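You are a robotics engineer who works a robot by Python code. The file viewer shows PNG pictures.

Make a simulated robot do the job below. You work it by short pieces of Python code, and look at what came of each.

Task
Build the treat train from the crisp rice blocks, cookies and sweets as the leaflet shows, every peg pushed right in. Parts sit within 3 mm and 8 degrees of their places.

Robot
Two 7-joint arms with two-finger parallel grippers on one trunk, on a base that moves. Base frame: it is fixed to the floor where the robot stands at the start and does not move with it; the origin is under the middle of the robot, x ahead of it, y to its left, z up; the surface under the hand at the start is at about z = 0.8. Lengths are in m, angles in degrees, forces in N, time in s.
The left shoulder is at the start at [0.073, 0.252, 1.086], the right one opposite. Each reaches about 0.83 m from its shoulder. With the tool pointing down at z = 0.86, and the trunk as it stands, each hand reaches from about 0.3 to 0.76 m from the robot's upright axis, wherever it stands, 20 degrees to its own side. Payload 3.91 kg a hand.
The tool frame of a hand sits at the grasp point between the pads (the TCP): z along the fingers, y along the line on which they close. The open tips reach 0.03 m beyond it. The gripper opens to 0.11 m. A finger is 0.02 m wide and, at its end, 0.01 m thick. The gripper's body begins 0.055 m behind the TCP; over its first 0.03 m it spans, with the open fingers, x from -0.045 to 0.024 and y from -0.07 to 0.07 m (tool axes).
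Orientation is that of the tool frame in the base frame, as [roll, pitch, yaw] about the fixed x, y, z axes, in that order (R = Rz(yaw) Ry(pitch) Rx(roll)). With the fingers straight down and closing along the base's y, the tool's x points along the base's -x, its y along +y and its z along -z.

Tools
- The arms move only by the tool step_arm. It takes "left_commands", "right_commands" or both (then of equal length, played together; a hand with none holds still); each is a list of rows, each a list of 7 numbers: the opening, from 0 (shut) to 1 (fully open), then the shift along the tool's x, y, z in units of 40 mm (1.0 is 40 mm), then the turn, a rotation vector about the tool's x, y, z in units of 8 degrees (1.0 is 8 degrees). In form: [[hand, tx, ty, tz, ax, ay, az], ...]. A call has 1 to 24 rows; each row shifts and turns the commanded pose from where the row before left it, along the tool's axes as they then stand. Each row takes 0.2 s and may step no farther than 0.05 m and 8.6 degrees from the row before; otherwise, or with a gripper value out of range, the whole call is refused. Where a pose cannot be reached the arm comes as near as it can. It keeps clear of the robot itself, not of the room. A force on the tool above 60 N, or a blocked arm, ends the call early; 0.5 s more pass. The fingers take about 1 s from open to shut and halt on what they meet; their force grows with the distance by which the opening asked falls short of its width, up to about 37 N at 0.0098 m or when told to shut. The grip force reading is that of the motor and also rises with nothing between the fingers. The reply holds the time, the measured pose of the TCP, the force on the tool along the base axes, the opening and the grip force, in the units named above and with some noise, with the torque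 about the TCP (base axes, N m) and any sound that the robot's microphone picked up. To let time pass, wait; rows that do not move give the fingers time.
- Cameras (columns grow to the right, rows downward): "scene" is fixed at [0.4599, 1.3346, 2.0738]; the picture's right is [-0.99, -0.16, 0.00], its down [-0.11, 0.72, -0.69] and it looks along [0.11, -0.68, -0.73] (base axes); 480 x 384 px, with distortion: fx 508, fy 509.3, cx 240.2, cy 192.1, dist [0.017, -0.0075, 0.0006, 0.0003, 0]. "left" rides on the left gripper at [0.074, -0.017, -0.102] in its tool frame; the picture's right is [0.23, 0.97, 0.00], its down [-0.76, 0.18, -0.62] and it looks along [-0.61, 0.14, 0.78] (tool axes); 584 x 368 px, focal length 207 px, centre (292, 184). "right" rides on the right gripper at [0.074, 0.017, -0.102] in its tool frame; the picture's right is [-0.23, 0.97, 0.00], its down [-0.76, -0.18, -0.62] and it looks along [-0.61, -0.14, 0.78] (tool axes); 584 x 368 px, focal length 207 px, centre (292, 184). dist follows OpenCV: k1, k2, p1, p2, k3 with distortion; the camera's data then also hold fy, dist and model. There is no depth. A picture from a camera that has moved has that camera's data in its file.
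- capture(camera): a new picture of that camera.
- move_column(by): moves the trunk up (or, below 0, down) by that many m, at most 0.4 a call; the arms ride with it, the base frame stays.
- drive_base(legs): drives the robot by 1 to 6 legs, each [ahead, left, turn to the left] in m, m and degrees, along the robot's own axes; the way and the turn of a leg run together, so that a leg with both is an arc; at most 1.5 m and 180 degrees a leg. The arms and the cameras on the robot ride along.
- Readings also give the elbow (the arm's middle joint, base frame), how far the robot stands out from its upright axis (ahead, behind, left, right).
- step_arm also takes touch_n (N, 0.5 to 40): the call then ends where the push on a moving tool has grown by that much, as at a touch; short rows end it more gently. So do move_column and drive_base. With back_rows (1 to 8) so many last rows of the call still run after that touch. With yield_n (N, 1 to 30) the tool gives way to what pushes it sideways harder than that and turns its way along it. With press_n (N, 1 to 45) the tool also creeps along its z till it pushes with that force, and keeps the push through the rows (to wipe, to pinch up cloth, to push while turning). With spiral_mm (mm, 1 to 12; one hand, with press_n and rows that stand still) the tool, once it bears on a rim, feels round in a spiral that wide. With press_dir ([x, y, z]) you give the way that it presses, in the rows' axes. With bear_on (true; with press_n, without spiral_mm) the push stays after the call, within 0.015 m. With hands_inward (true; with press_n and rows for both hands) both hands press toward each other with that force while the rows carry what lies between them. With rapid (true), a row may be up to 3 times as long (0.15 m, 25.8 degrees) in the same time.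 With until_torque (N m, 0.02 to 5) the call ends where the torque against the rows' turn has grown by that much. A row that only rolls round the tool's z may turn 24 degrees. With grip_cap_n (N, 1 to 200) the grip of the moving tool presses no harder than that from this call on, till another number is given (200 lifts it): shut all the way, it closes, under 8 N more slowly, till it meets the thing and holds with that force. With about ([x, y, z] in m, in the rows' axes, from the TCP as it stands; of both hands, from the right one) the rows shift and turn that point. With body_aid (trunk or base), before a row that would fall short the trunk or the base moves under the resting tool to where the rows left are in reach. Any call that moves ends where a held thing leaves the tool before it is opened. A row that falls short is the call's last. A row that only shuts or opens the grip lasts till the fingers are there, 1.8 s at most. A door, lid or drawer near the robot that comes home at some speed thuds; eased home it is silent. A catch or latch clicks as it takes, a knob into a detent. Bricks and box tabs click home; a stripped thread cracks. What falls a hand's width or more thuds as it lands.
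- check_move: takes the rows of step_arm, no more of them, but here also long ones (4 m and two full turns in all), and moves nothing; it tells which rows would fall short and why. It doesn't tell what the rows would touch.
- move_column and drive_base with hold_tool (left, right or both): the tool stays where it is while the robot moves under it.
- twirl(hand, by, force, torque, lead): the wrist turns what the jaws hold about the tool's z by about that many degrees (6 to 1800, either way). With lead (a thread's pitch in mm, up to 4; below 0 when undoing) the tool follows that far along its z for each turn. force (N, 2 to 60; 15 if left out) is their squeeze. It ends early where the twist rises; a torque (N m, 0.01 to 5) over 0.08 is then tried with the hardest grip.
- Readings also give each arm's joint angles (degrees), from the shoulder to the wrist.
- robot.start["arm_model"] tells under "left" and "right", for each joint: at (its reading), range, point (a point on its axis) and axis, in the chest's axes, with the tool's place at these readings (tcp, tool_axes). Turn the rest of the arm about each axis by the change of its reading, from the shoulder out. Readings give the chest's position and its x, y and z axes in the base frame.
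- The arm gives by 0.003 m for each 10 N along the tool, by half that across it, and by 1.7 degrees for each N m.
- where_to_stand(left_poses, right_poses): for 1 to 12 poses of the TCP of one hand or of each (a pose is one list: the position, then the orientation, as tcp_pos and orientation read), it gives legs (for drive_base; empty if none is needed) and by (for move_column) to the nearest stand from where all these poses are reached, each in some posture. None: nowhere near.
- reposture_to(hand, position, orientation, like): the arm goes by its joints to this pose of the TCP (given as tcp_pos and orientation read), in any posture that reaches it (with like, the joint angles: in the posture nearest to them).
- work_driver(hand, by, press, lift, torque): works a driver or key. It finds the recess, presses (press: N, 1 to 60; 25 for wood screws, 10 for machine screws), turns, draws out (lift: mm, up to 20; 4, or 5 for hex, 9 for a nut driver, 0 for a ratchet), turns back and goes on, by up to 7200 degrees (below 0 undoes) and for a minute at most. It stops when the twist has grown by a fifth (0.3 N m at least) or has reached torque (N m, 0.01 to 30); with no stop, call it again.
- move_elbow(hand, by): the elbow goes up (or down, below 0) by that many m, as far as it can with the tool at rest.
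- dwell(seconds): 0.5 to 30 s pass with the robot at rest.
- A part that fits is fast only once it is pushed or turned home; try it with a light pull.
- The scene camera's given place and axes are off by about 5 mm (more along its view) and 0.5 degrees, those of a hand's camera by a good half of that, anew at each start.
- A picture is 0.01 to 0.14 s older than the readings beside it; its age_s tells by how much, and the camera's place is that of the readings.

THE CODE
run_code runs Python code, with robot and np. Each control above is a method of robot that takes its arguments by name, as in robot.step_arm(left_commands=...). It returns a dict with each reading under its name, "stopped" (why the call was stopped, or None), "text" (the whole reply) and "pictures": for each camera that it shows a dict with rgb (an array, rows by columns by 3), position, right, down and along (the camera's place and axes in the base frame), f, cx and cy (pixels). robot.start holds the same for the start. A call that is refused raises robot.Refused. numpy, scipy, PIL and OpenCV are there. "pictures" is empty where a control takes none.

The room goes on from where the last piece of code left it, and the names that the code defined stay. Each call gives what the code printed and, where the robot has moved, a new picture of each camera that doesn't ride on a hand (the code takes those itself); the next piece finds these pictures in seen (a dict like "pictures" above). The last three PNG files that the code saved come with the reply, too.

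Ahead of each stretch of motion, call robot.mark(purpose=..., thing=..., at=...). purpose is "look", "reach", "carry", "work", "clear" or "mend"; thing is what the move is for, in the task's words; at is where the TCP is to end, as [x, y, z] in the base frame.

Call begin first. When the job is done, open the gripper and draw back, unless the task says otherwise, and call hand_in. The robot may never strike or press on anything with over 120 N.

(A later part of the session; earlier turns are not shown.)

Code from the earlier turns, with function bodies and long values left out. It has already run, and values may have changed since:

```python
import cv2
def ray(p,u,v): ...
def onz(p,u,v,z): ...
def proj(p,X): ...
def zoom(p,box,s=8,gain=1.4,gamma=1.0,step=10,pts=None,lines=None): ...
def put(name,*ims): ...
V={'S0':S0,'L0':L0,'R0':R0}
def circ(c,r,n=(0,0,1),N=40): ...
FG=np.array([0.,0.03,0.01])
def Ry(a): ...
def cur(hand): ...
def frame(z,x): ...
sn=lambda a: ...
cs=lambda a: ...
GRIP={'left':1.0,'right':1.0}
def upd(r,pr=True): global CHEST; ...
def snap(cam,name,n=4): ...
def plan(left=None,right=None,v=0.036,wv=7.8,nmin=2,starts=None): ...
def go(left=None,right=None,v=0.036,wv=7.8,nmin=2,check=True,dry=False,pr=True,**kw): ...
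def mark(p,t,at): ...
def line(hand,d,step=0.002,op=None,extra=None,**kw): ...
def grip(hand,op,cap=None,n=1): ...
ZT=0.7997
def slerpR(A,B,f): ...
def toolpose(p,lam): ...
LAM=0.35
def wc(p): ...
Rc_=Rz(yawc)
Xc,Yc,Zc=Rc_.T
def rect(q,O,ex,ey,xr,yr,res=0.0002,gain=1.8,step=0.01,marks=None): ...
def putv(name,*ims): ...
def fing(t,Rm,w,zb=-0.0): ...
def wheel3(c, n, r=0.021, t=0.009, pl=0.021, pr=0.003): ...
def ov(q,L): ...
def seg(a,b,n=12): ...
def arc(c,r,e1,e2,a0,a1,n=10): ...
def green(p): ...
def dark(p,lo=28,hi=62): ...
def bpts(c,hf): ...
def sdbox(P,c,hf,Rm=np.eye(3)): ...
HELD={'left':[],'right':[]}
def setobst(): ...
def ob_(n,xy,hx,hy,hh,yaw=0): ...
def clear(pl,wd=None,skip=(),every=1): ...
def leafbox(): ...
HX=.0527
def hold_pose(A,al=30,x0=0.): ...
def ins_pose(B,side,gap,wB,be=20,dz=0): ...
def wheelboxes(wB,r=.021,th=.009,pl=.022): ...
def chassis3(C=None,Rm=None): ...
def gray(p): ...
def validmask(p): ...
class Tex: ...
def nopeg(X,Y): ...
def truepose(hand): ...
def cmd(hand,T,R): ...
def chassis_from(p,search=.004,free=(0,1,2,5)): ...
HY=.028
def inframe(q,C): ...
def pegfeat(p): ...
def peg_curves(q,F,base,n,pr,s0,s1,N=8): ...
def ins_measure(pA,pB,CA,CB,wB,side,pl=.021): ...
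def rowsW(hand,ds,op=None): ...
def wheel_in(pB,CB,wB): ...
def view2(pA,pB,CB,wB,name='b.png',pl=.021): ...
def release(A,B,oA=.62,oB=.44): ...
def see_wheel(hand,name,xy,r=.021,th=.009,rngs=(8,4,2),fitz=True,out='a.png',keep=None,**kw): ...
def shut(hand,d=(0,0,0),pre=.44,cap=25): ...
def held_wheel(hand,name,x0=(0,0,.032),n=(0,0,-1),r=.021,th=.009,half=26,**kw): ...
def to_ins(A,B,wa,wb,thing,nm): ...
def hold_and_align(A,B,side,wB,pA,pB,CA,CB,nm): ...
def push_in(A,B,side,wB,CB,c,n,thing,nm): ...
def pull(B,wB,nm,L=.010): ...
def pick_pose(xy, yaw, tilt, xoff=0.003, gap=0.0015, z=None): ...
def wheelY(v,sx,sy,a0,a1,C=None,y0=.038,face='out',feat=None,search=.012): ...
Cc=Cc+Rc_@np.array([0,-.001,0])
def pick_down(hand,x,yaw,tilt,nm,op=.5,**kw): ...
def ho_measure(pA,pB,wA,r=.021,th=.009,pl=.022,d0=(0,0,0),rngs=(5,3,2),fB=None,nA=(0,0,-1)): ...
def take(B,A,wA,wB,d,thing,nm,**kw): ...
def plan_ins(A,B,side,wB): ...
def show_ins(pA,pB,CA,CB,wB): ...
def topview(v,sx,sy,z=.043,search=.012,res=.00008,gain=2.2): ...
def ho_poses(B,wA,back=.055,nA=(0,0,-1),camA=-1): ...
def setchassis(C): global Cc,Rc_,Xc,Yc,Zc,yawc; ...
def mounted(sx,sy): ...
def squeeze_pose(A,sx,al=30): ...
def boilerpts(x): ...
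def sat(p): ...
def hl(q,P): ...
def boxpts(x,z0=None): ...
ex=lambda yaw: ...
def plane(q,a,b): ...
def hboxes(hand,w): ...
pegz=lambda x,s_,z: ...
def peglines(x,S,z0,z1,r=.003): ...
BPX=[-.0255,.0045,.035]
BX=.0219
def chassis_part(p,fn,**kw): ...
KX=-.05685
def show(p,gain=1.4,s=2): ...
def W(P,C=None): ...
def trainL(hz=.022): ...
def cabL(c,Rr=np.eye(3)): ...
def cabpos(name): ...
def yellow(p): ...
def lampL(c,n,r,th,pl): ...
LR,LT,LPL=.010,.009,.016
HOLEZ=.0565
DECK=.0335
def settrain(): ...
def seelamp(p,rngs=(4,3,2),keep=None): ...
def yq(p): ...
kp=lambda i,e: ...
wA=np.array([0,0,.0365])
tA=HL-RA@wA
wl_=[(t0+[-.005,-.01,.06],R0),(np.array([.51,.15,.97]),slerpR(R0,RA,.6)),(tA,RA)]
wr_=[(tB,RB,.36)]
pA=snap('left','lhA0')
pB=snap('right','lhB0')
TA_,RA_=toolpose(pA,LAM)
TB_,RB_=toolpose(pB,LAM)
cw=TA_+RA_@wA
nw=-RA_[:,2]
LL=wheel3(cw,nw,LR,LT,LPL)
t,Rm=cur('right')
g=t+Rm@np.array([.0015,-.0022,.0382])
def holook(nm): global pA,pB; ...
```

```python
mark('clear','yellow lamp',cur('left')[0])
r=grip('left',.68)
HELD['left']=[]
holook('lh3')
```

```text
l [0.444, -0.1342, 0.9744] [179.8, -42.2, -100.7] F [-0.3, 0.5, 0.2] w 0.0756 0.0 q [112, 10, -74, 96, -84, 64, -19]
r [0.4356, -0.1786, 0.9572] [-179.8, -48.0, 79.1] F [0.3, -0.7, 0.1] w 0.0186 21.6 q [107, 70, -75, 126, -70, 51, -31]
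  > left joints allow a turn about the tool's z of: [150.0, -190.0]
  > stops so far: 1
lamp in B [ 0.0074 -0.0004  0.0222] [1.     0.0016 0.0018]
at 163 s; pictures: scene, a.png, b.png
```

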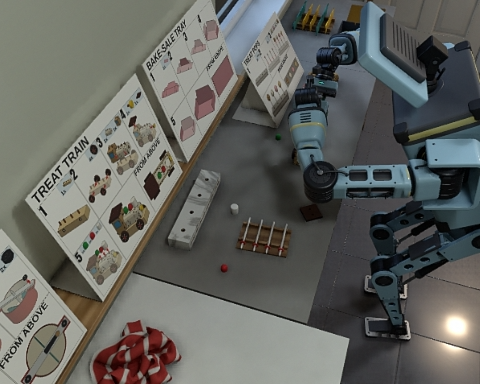

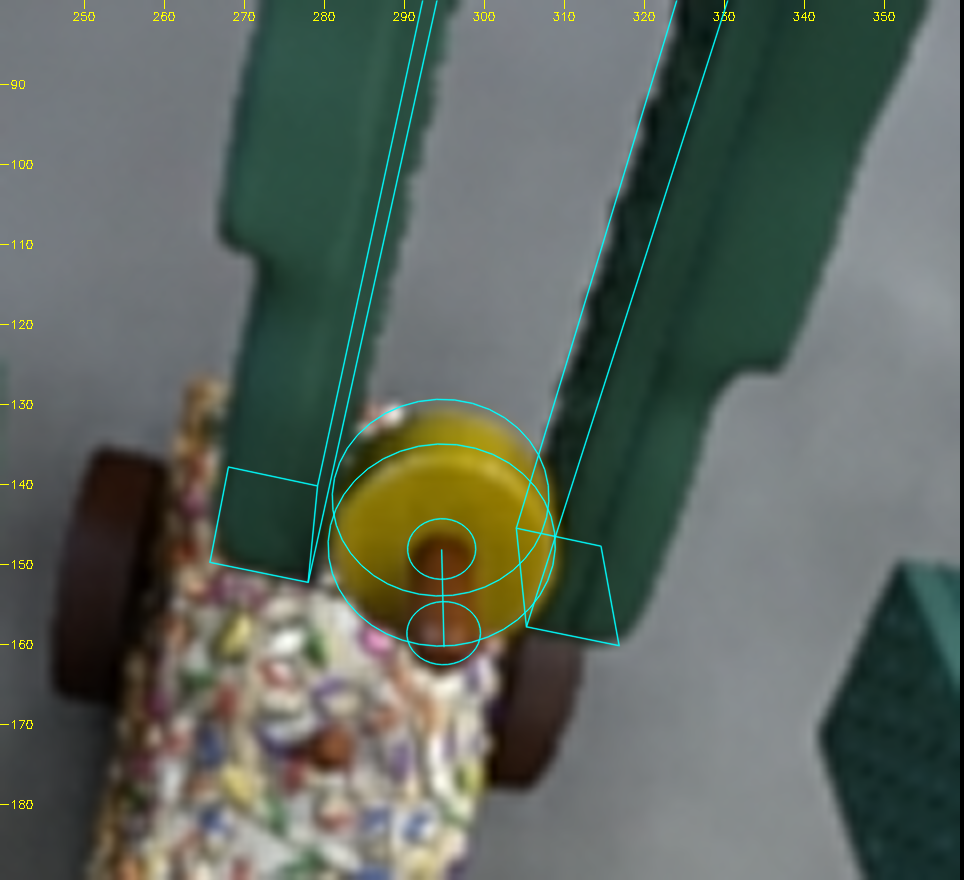

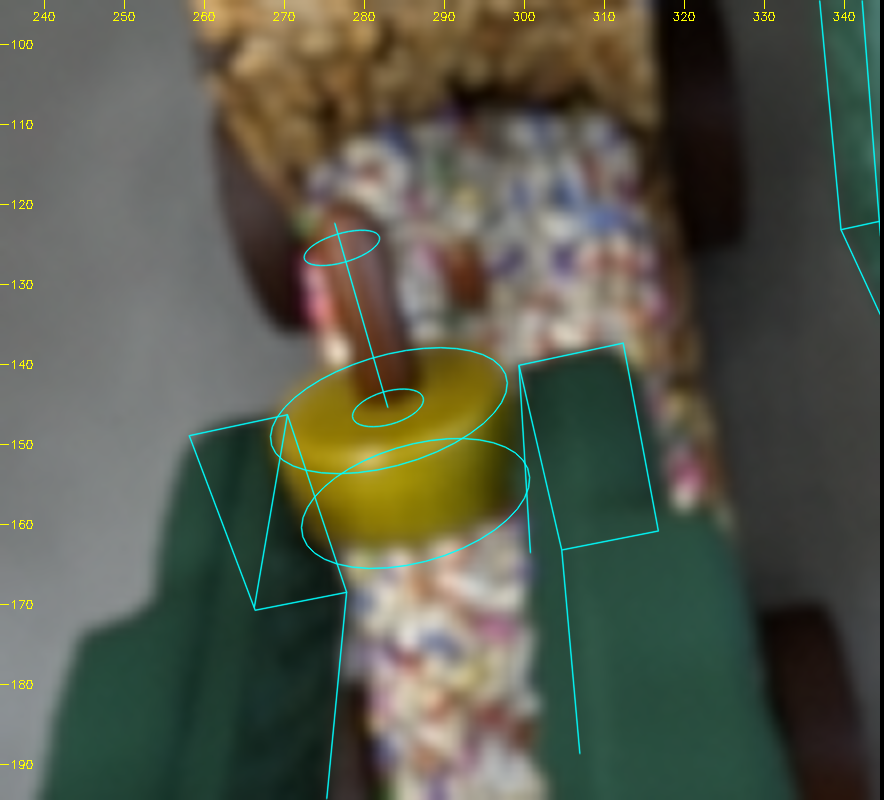

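```python
TB_,RB_=toolpose(pB,LAM); qa=inframe(wc(pA),(TB_,RB_)); qb=inframe(wc(pB),(TB_,RB_))
def tri2(q1,u1,q2,u2):
    A=np.zeros((3,3));b=np.zeros(3);L=[]
    for q,u in((q1,u1),(q2,u2)):
        o,d=ray(q,*u); d=d/np.linalg.norm(d); M=np.eye(3)-np.outer(d,d); A+=M;b+=M@o;L.append((o,M))
    x=np.linalg.solve(A,b); return x,np.linalg.norm(L[0][1]@(x-L[0][0]))
base,e1=tri2(qa,(294.7,149.0),qb,(283.0,144.3)); tip,e2=tri2(qa,(294.7,160.2),qb,(277.0,123.4))
print(base,e1,tip,e2,(tip-base)/np.linalg.norm(tip-base))
put('a.png',zoom(pA,(180,60,400,300),4,1.4,lines=ov(inframe(wc(pA),(Cc,Rc_)),trainL(.023))))
put('b.png',zoom(pB,(220,20,380,220),5,1.5,lines=ov(inframe(wc(pB),(Cc,Rc_)),trainL(.023)+cabL(np.array([KX,0,.034])))))
```

```text
[ 0.0125 -0.0003  0.0225] 0.00011166465233386047 [ 0.027  -0.0003  0.0227] 3.371020056663926e-05 [0.9999 0.0048 0.015 ]
at 163 s; pictures: a.png, b.png
```

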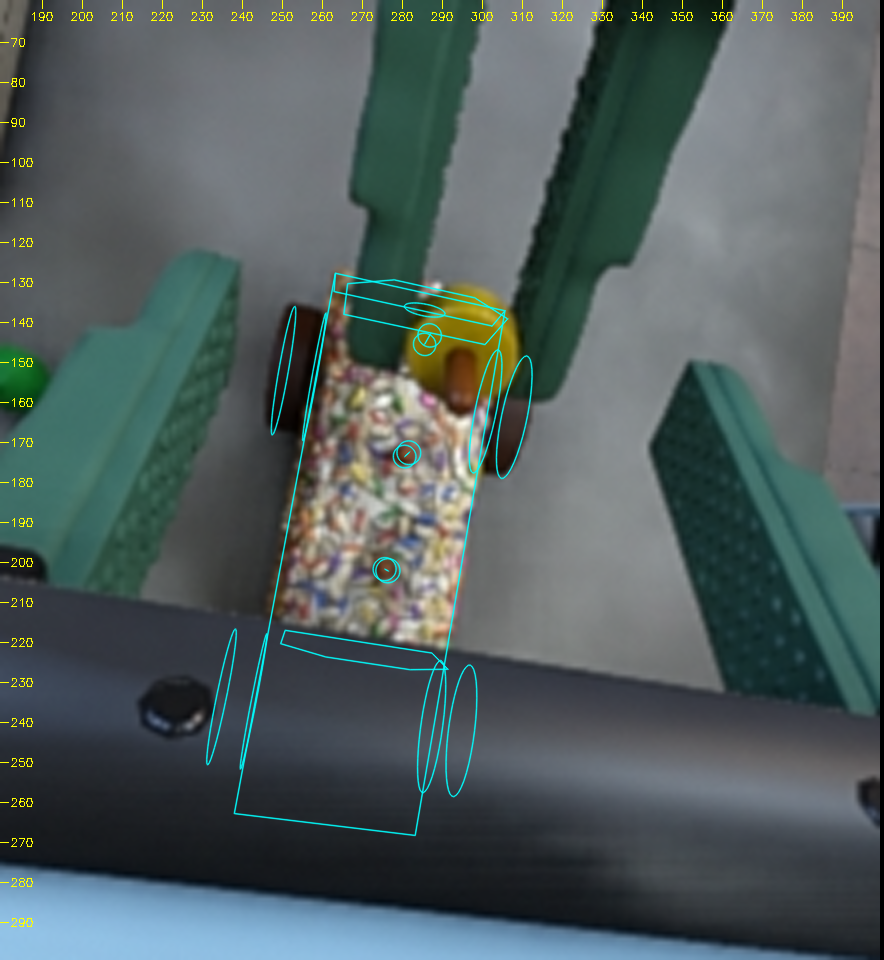

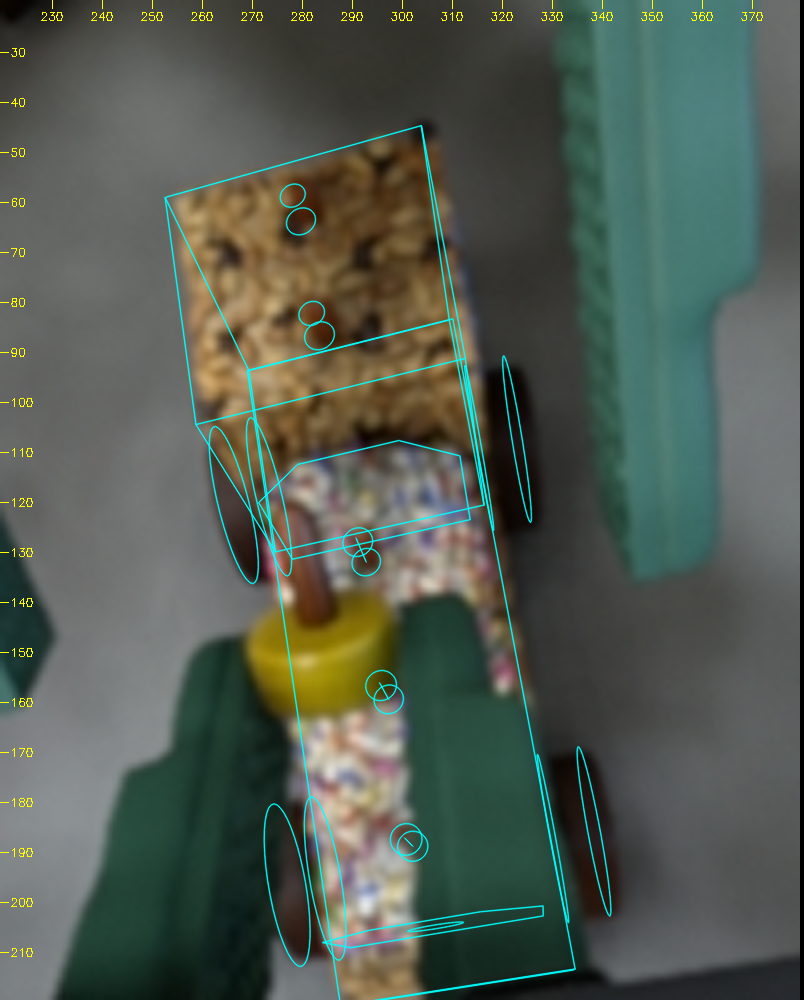

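```python
FB=np.array([.0125,-.0002,.0225]); NB=np.array([1,.003,.01]); NB/=np.linalg.norm(NB)
HELD['right']=[(FB-[.004,0,0],np.array([.004,.01,.01])),(FB+[.0085,0,0],np.array([.0085,.003,.003]))]
XF=BX+.05
RS=frame(Xc*sn(42)-Zc*cs(42),Xc); tS=W([-.05,.001,.066])-RS[:,2]*FG[1]
RI=frame(-Zc,-Xc)@Ry(.5); print(Rc_.T@RI@NB)
def lamp_pose(gap,dy=0,dz=0): return W([XF+gap,dy,HOLEZ+dz])-RI@FB
tl0,Rl0=cur('left'); tr0,Rr0=cur('right')
wl_=[(tl0-Rl0[:,2]*.025,Rl0),(W([-.075,.001,.145]),RS),(tS,RS,.66)]
wr_=[(tr0+Xc*.035,Rr0),(lamp_pose(.05,0,.035),slerpR(Rr0,RI,.75)),(lamp_pose(.027),RI)]
pl=go(left=wl_,right=wr_,dry=True,v=.025); clear(pl)
pl2=plan(left=[(tS,RS,.5)],right=[(lamp_pose(0),RI)],starts={'left':(tS,RS),'right':(lamp_pose(.027),RI)}); clear(pl2)
```

```text
[-1.      0.003  -0.0013]
9 rows: every row is in reach
{'hands': (26, 0), 'l-m-11': (13, 8), 'l-m-1-1': (13, 8), 'l-boiler': (19, 8), 'l-cab': (8, 8), 'r-chassis': (20, 8), 'r-boiler': (10, 8)}
{'hands': (40, 2), 'l-m-11': (13, 0), 'l-m-1-1': (13, 1), 'l-boiler': (15, 2), 'l-cab': (-1, 2), 'l-kpegs': (24, 2), 'r-chassis': (15, 2), 'r-m11': (15, 2), 'r-m1-1': (15, 2), 'r-boiler': (-17, 2), 'r-bpegs': (14, 2)}
at 163 s; pictures: scene
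```

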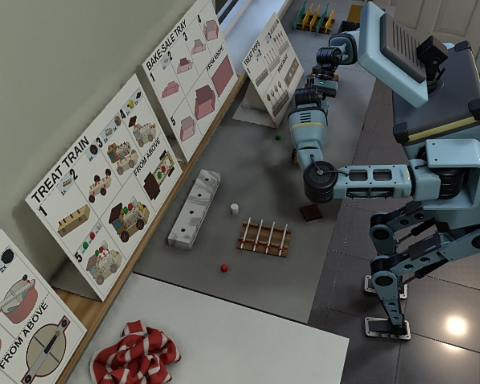

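```python
mark('carry','yellow lamp',lamp_pose(0))
r=go(left=wl_,right=wr_,v=.025)
def trainL(hz=.023):
    L=[]
    L+=[np.array([[-.085,-HY,.032],[.085,-HY,.032],[.085,HY,.032],[-.085,HY,.032],[-.085,-HY,.032]])]
    for sx in(-1,1):
        for sy in(-1,1):
            for y in(.030,.040): L.append(circ([sx*HX,sy*y,.021],.021,(0,1,0)))
    for x in BPX:
        L+=[np.array([[BX+x,0,.078],[BX+x,0,.091]]),circ([BX+x,0,.0885],.0027),circ([BX+x,0,.079],.0027)]
    for sx in(-1,1):
        L.append(np.array([[BX+sx*.05,a,DECK+b] for a,b in[(-.023,0),(-.023,.033),(-.011,.045),(.011,.045),(.023,.033),(.023,0),(-.023,0)]]))
    L.append(circ([BX+.049,0,HOLEZ],.0065,(1,0,0)))
    return L
def lamplook(nm,left=True):
    global pA,pB,fc,nc
    pB=snap('right',nm+'B'); TB_,RB_=toolpose(pB,LAM); fc=Rc_.T@(TB_+RB_@FB-Cc); nc=Rc_.T@RB_@NB
    print('lamp face: gap,y,dz',np.round((fc-[XF,0,HOLEZ])*1000,1),'axis',np.round(nc,3))
    LL=wheel3(fc-nc*.004,nc,LR,.008,.017,.0027)
    put('b.png',zoom(pB,(200,0,370,190),5,1.5,lines=ov(inframe(wc(pB),(Cc,Rc_)),trainL()+LL)))
    if left:
        pA=snap('left',nm+'A'); TA_,RA_=toolpose(pA,LAM); print('left tip',np.round(Rc_.T@(TA_+RA_[:,2]*FG[1]-Cc)*1000,1))
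        put('a.png',zoom(pA,(210,0,400,230),4,1.5,lines=ov(inframe(wc(pA),(Cc,Rc_)),trainL()+LL+cabL(np.array([KX,0.001,.034])))))
lamplook('li0')
```

```text
l [0.4633, -0.0486, 0.8893] [-179.7, -41.7, -101.1] F [0.3, -0.1, -0.2] w 0.0776 0.1 q [101, 24, -76, 101, -86, 61, -31]
r [0.424, -0.2286, 0.8787] [179.9, -0.7, 79.1] F [0.5, 0.3, -0.7] w 0.0186 22.0 q [112, 55, -85, 124, -95, 91, -10]
  > left joints allow a turn about the tool's z of: [140.0, -200.0]
  > right joints allow a turn about the tool's z of: [180.0, -160.0]
  > stops so far: 1
lamp face: gap,y,dz [28.4 -1.9 -1. ] axis [-1.     0.004  0.001]
left tip [-52.    2.9  66.4]
at 165 s; pictures: scene, b.png, a.png
```

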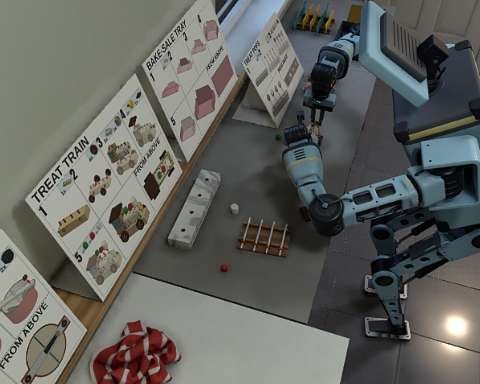

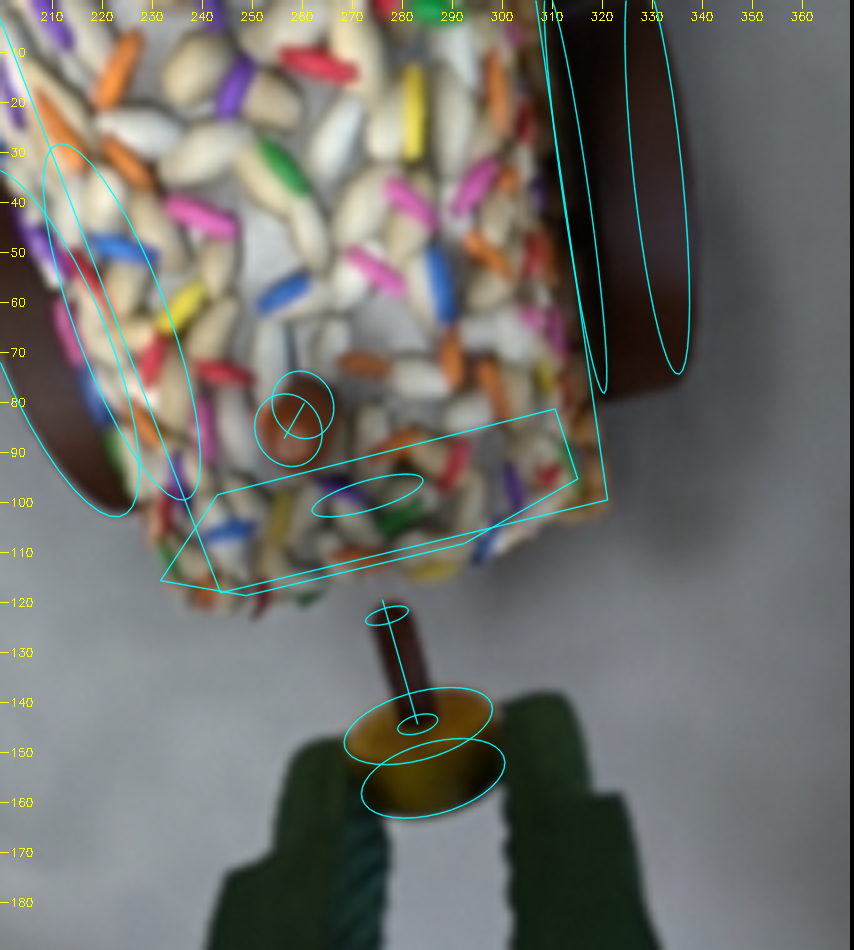

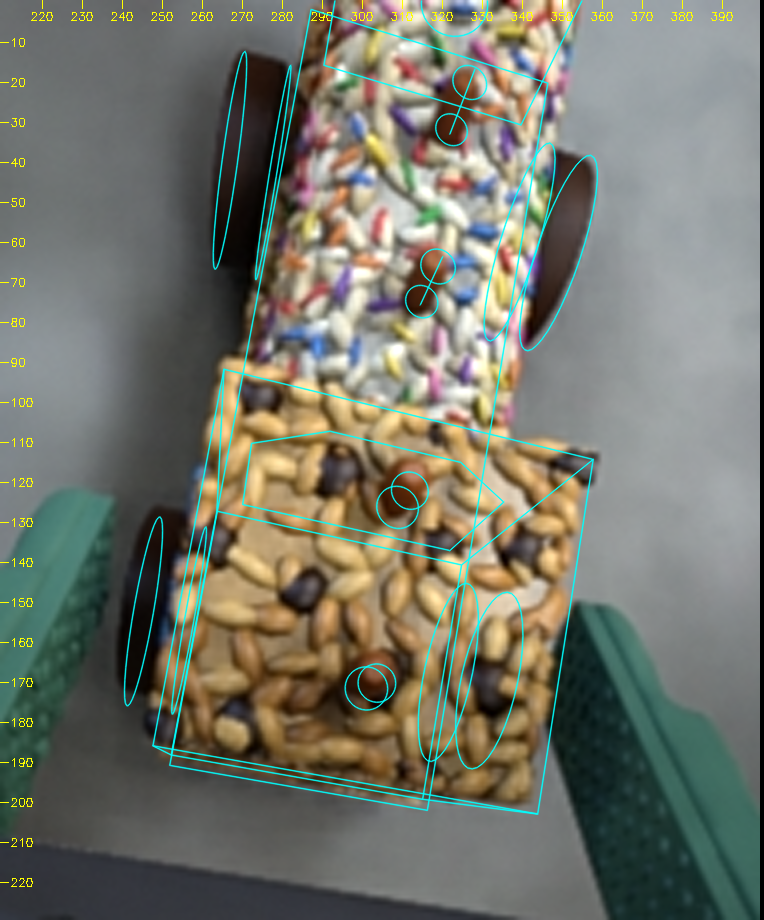

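```python
def both(dl=None,dr=None,ol=None,or_=None,n=2,**kw):
    c={}
    for hd,d,o in(('left',dl,ol),('right',dr,or_)):
        if d is None: continue
        t,Rm=cur(hd); o=GRIP[hd] if o is None else o; GRIP[hd]=o
        c[hd+'_commands']=[[o]+(Rm.T@Rc_@np.array(d,float)/n/.04).tolist()+[0,0,0]]*n
    return upd(robot.step_arm(**c,**kw))
r=both(dl=(0.001,-.001,0),ol=.55,dr=(-.006,.0015,.0007))
lamplook('li1')
```

```text
l [0.4626, -0.0488, 0.8883] [-179.7, -41.8, -101.0] F [0.7, 0.1, 0.8] w 0.0606 0.1 q [102, 24, -76, 102, -86, 62, -30]
r [0.4271, -0.2223, 0.8798] [179.8, -0.6, 79.1] F [-0.3, -0.1, 1.4] w 0.0186 21.9 q [115, 54, -86, 124, -94, 90, -9]
  > left joints allow a turn about the tool's z of: [140.0, -200.0]
  > right joints allow a turn about the tool's z of: [180.0, -160.0]
  > stops so far: 1
lamp face: gap,y,dz [21.6 -0.1  0.1] axis [-1.     0.004 -0.   ]
left tip [-51.5   1.8  65.8]
at 166 s; pictures: scene, b.png, a.png
```

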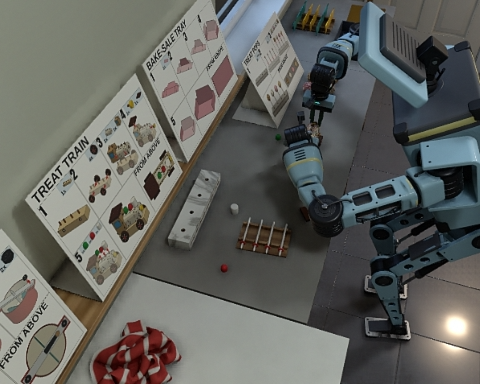

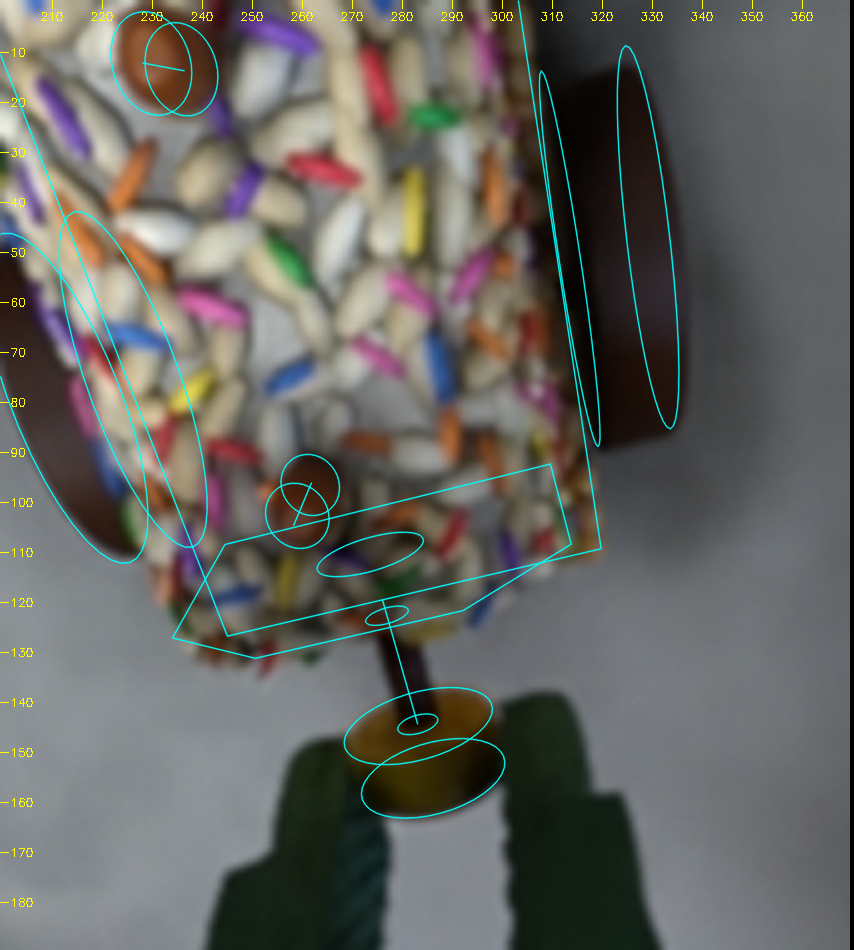

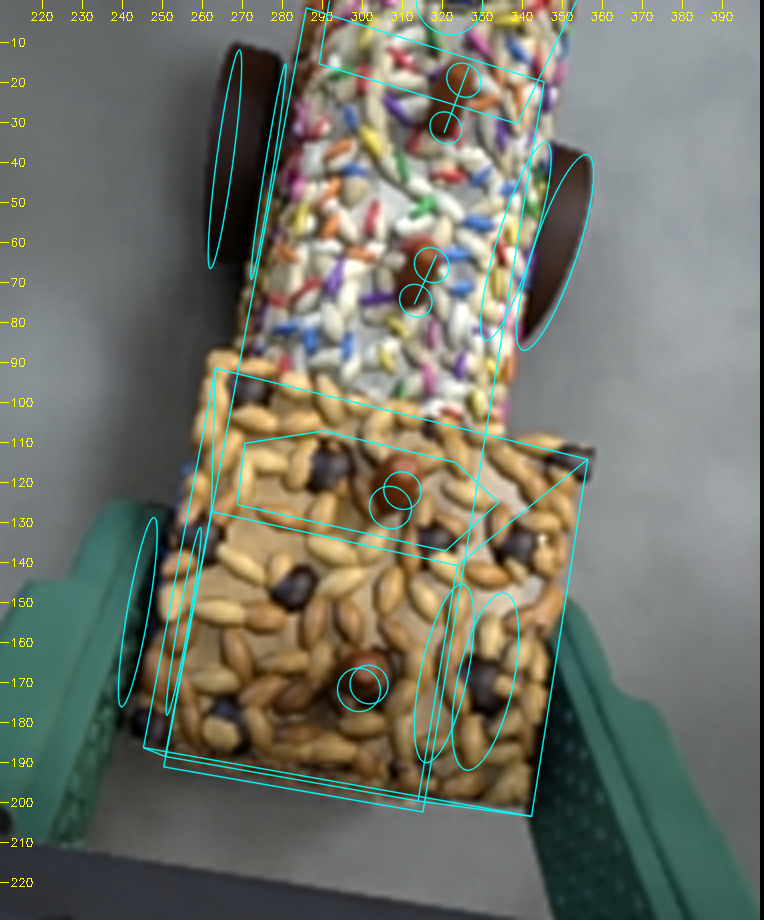

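```python
mark('work','cab block (steady the train)',cur('left')[0])
r=grip('left',0,cap=20)
lamplook('li2')
```

```text
l [0.4627, -0.0488, 0.8888] [-179.7, -41.8, -101.0] F [0.8, -0.7, -0.4] w 0.054 13.1 q [102, 24, -76, 102, -86, 62, -30]
r [0.427, -0.2224, 0.8798] [179.9, -0.7, 79.1] F [-0.1, 0.5, -0.1] w 0.0186 22.1 q [115, 54, -86, 124, -94, 90, -9]
  > left joints allow a turn about the tool's z of: [140.0, -200.0]
  > stops so far: 1
lamp face: gap,y,dz [21.8 -0.2  0.2] axis [-1.     0.004  0.001]
left tip [-51.5   1.9  66.2]
at 167 s; pictures: scene, b.png, a.png
```

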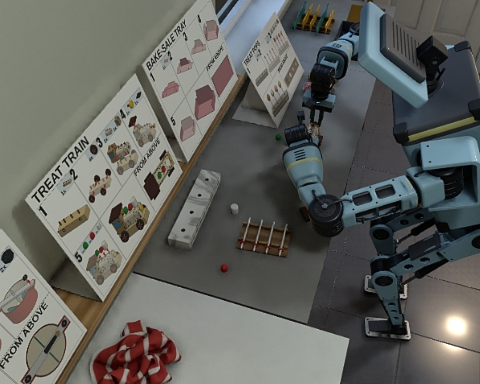

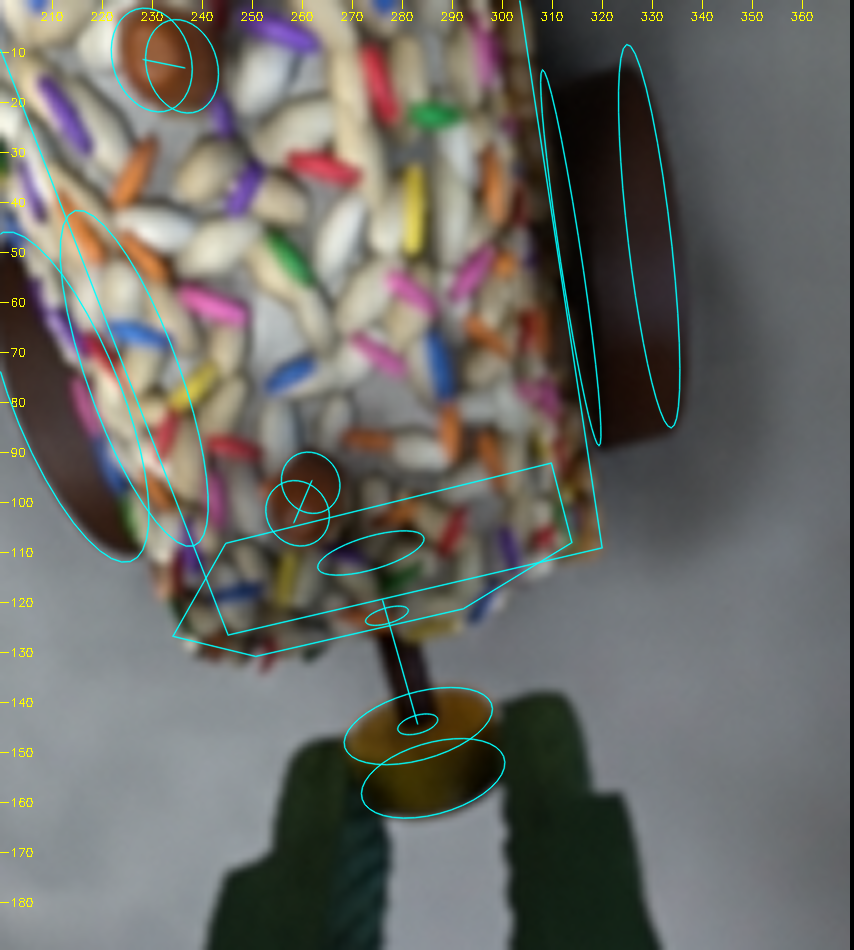

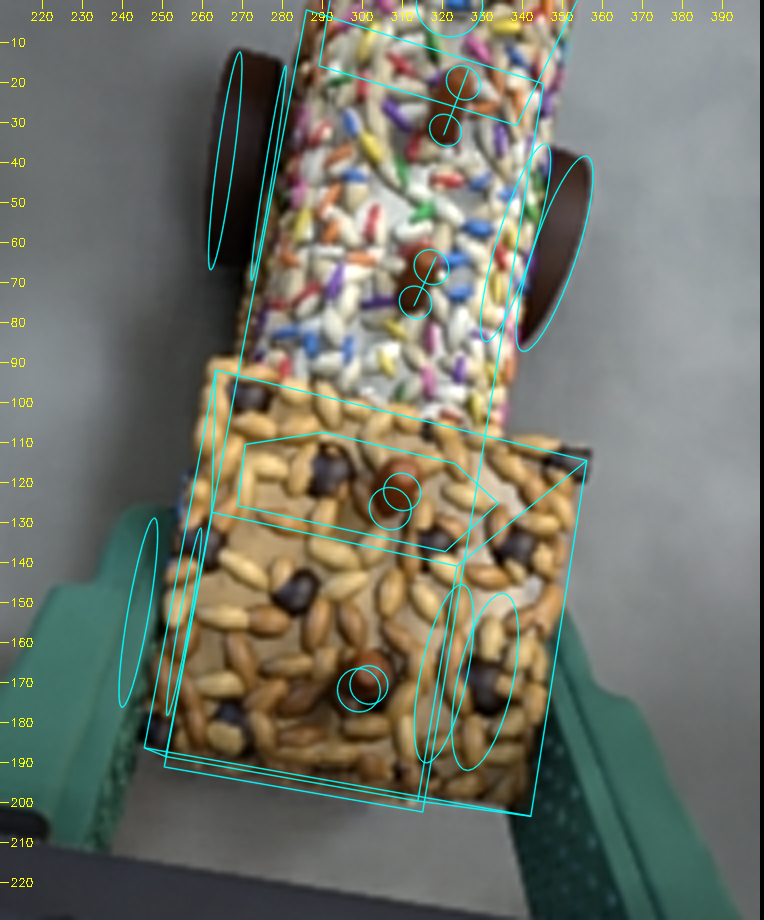

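```python
mark('work','yellow lamp',lamp_pose(0))
r=line('right',-Xc*.025,step=.0025,touch_n=5)
lamplook('li3')
```

```text
STOPPED stopped in row 10 (right hand): the force on the tool changed by as much as was asked; the commanded pose now lies on the row's line, as far along as the tool got
l [0.4621, -0.0479, 0.8887] [-179.7, -41.5, -100.9] F [1.0, 0.8, 0.1] w 0.054 18.7 q [102, 24, -76, 102, -86, 62, -30]
r [0.4322, -0.2004, 0.8788] [179.9, -0.6, 79.2] F [-0.6, 0.1, 0.6] w 0.0186 22.5 q [114, 50, -86, 122, -94, 91, -7]
  > right joints allow a turn about the tool's z of: [180.0, -160.0]
  > stops so far: 1
  > stopped in row 10 (right hand): the force on the tool changed by as much as was asked; the commanded pose now lies on the row's line, as far along as the tool got
lamp face: gap,y,dz [-0.4  1.1 -0.5] axis [-1.     0.002 -0.   ]
left tip [-53.1   1.1  66. ]
at 169 s; pictures: scene, b.png, a.png
```

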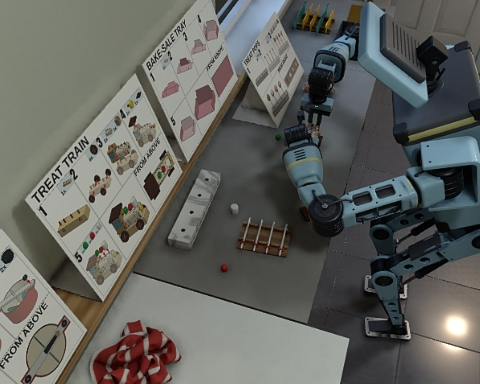

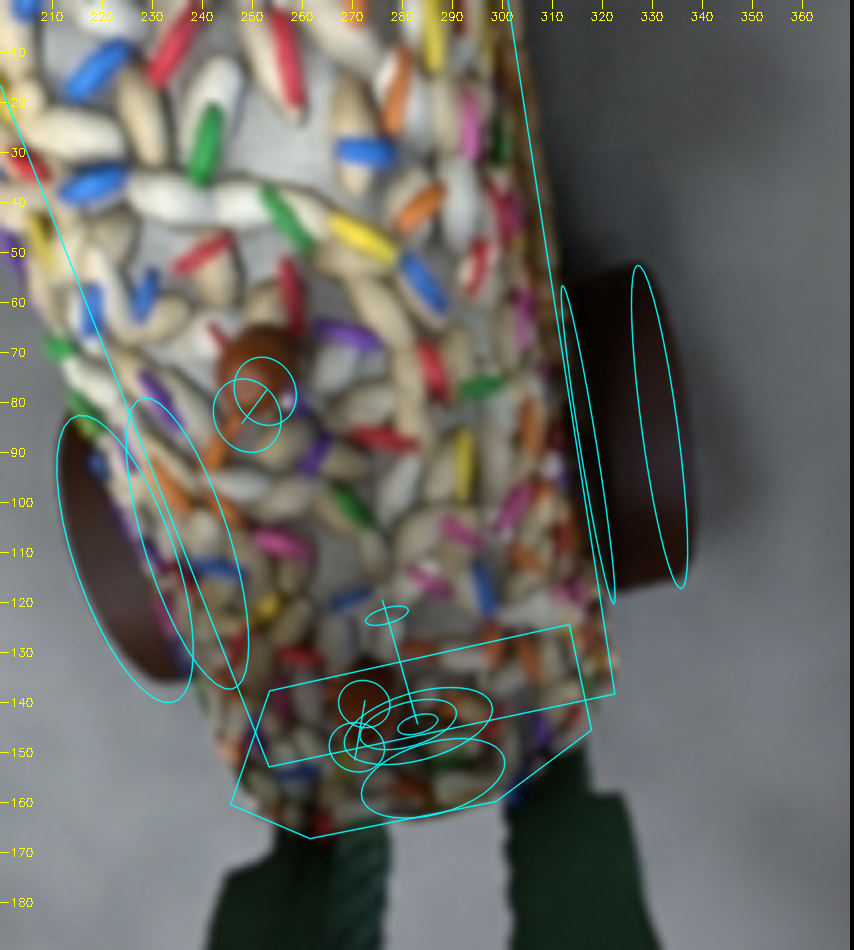

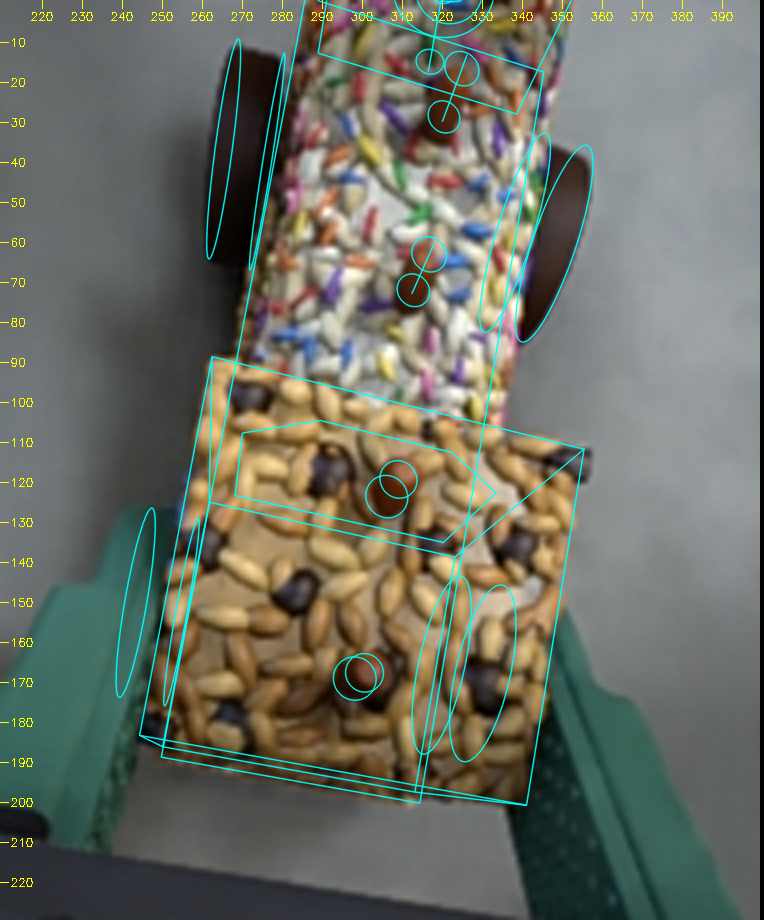

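```python
def pegrel(p,uvs):
    # boiler peg tips seen at uvs -> X,Y in the chassis frame (tips at Z=.089)
    q=inframe(wc(p),(Cc,Rc_)); return [np.round(onz(q,*u,.089)*1000,1) for u in uvs]
r=both(dl=(.004,0,0),dr=(-.004,0,0),n=4)
r=upd(robot.dwell(seconds=.5))
lamplook('li4')
put('c.png',zoom(V['li3B'],(225,50,305,170),7,2),zoom(V['li4B'],(225,50,305,170),7,2))
```

```text
l [0.4626, -0.0479, 0.8891] [-179.9, -40.8, -100.8] F [1.7, 12.9, 2.0] w 0.054 18.8 q [102, 24, -76, 101, -86, 62, -30]
r [0.4339, -0.2001, 0.8791] [180.0, 0.0, 79.1] F [-2.4, -12.1, 1.9] w 0.0186 21.4 q [115, 49, -86, 122, -94, 91, -6]
  > left joints allow a turn about the tool's z of: [140.0, -200.0]
  > right joints allow a turn about the tool's z of: [180.0, -160.0]
  > stops so far: 1
l [0.4618, -0.0486, 0.8892] [-179.8, -40.8, -100.8] F [0.9, 11.7, 2.6] w 0.054 18.3 q [102, 24, -76, 101, -86, 62, -30]
r [0.4338, -0.2001, 0.8791] [180.0, 0.1, 79.1] F [-2.0, -11.2, 1.0] w 0.0186 21.9 q [115, 49, -86, 122, -94, 91, -6]
  > stops so far: 1
lamp face: gap,y,dz [-1.   1.7 -0.7] axis [-1.     0.004 -0.012]
left tip [-52.4   1.6  66.3]
at 171 s; pictures: scene, b.png, a.png, c.png
```

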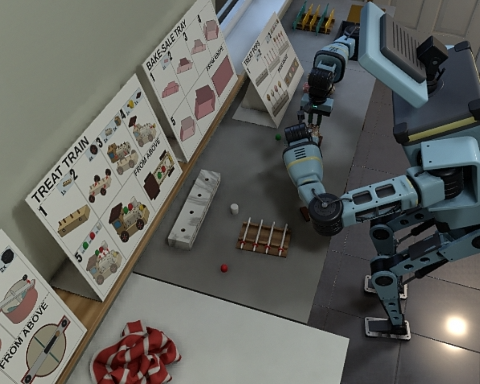

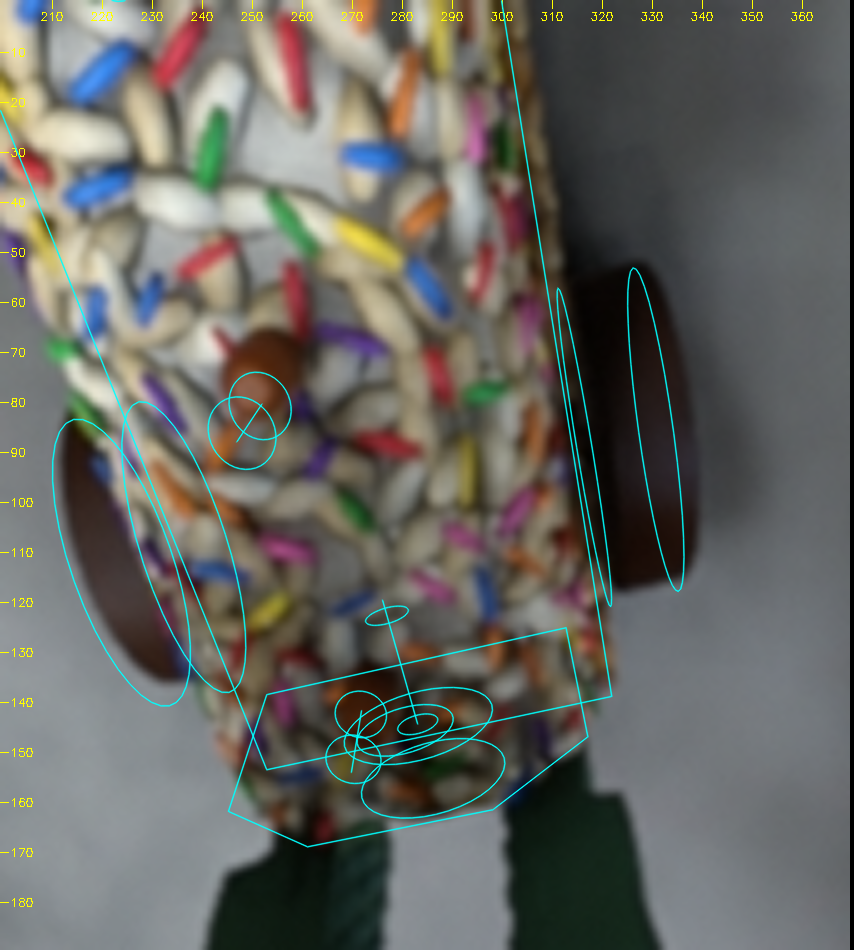

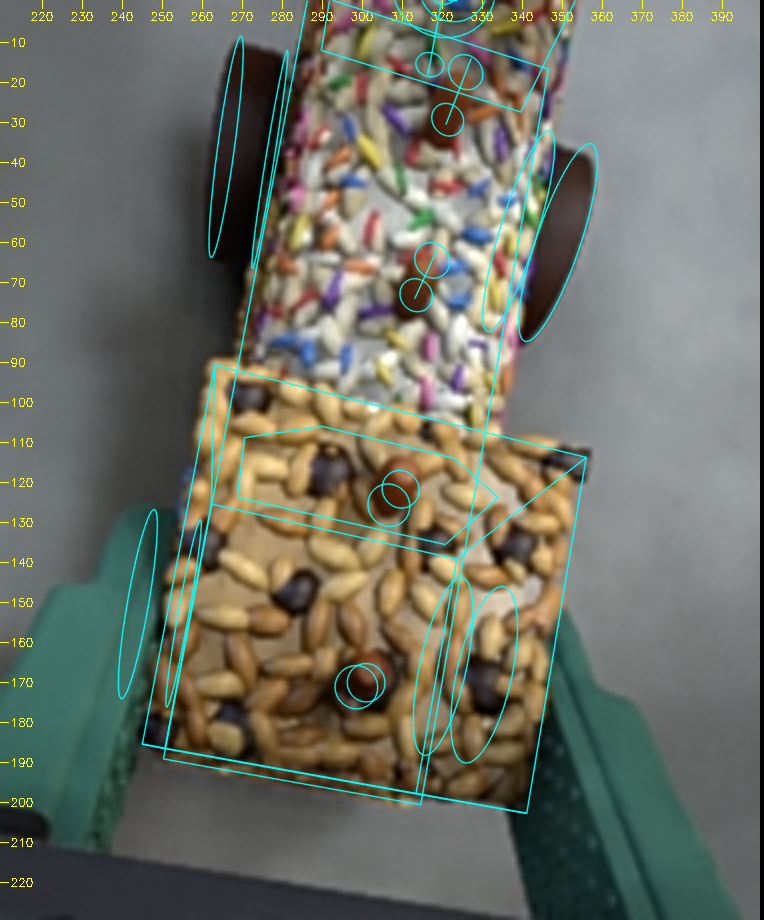

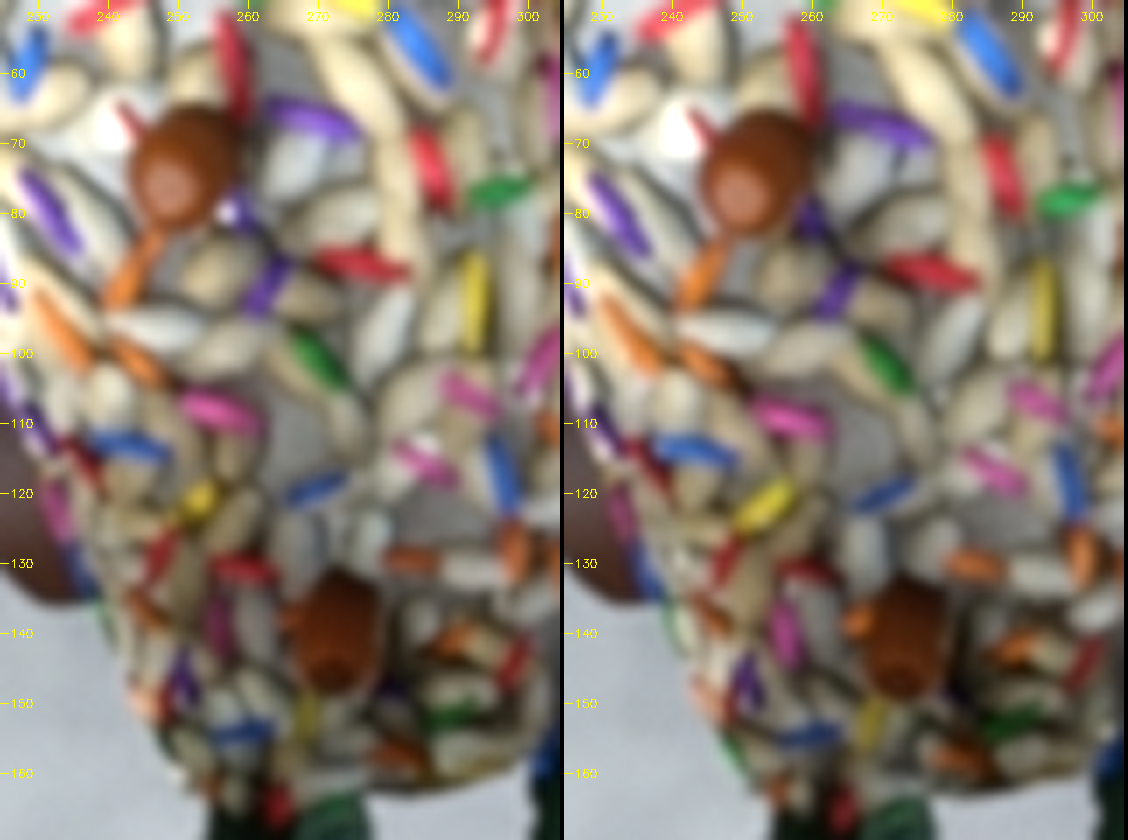

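```python
for nm,uvs in(('li2B',[(229,10.5),(258.5,103.3)]),('li3B',[(249,76.3),(271.8,146)]),('li4B',[(249.7,77.3),(272,146.8)])):
    p=V[nm]; q=inframe(wc(p),(Cc,Rc_)); P=[onz(q,*u,.0905) for u in uvs]; TB_,RB_=toolpose(p,LAM); f_=Rc_.T@(TB_+RB_@FB-Cc)
    print(nm,np.round(np.array(P)*1000,1).tolist(),'face-front peg',round((f_[0]-P[1][0])*1000,1),'face-mid peg',round((f_[0]-P[0][0])*1000,1))
print(BX+np.array(BPX))
# boiler top view from the earlier left picture
q=inframe(wc(V['li1B']),(Cc,Rc_))
put('a.png',rect(q,np.array([0,0,.078]),np.array([0,1.,0]),np.array([-1.,0,0]),(-.03,.03),(-.09,-.02),.0001,gain=1.8,step=.005))
```

```text
li2B [[26.2, 0.3, 90.5], [56.8, 0.1, 90.5]] face-front peg 36.9 face-mid peg 67.4
li3B [[23.9, 1.3, 90.5], [54.5, 1.4, 90.5]] face-front peg 17.0 face-mid peg 47.6
li4B [[23.2, 2.3, 90.5], [53.7, 2.0, 90.5]] face-front peg 17.2 face-mid peg 47.7
[-0.0036  0.0264  0.0569]
at 171 s; pictures: a.png
```

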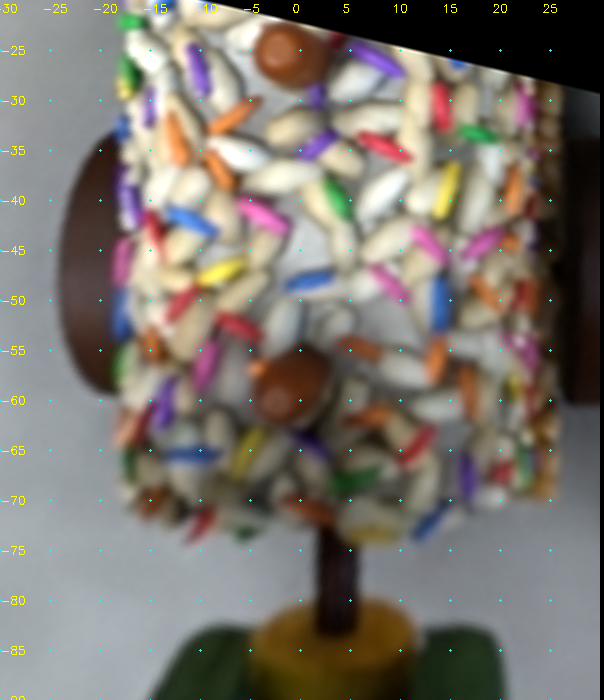

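```python
def views_of(P,n=4,test=None):
    c=[]
    for k,p in V.items():
        if p['cam']=='scene': continue
        q=wc(p); d=P-q['position']
        if d@q['along']<0.03: continue
        uv=proj(q,P)[0]; H,Wd=p['rgb'].shape[:2]
        if 20<uv[0]<Wd-20 and 20<uv[1]<H-20:
            px=p['flt'][int(uv[1]),int(uv[0])]
            if test is None or test(px): c.append((round(np.linalg.norm(d),3),k,uv))
    c.sort(key=lambda a:a[0]); return c[:n]
def sheet(P,c,half=.025,S=300,gain=1.8):
    ims=[]
    for d,k,uv in c:
        h=int(half/d*207*1.2)+3; u,v=uv.astype(int); b=(max(u-h,0),max(v-h,0),min(u+h,584),min(v+h,368))
        a=zoom(V[k],b,max(1,S//(2*h)),gain); cv2.putText(a,k,(5,a.shape[0]-8),0,.5,(255,255,255),1); ims.append(a)
    Hh=max(i.shape[0] for i in ims); return np.hstack([np.pad(i,((0,Hh-i.shape[0]),(0,4),(0,0))) for i in ims])
GP=np.array([.562,-.176,ZT+.011]); RP=np.array([.655,.455,ZT+.011]); MP=np.array([.662,.222,ZT+.014]); FP=np.array([.4116,.188,ZT+.008])
cg=views_of(GP,4,lambda p:p[1]>2*p[0]+10 and p[1]>1.6*p[2]); cr=views_of(RP,4,lambda p:p[0]>2.5*p[1]); cm=views_of(MP,4,lambda p:p.min()>90 and np.ptp(p)<18); cf=views_of(FP,4,lambda p:p[0]>1.3*p[1] and p[0]<110)
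print([[c[:2] for c in x] for x in(cg,cr,cm,cf)])
putv('a.png',sheet(GP,cg),sheet(RP,cr),sheet(MP,cm,gain=1.3)); put('b.png',sheet(FP,cf,.05,340,2.2))
```

```text
[[(np.float64(0.181), 'L11'), (np.float64(0.181), 'L12'), (np.float64(0.181), 'I3e'), (np.float64(0.181), 'I3g')], [(np.float64(0.141), 'lampL3'), (np.float64(0.143), 'lampL2'), (np.float64(0.15), 'lampL1'), (np.float64(0.167), 'lampL0')], [(np.float64(0.231), 'K1')], [(np.float64(0.218), 'L6'), (np.float64(0.239), 'K2'), (np.float64(0.242), 'K3'), (np.float64(0.28), 'K1')]]
at 171 s; pictures: a.png, b.png
```

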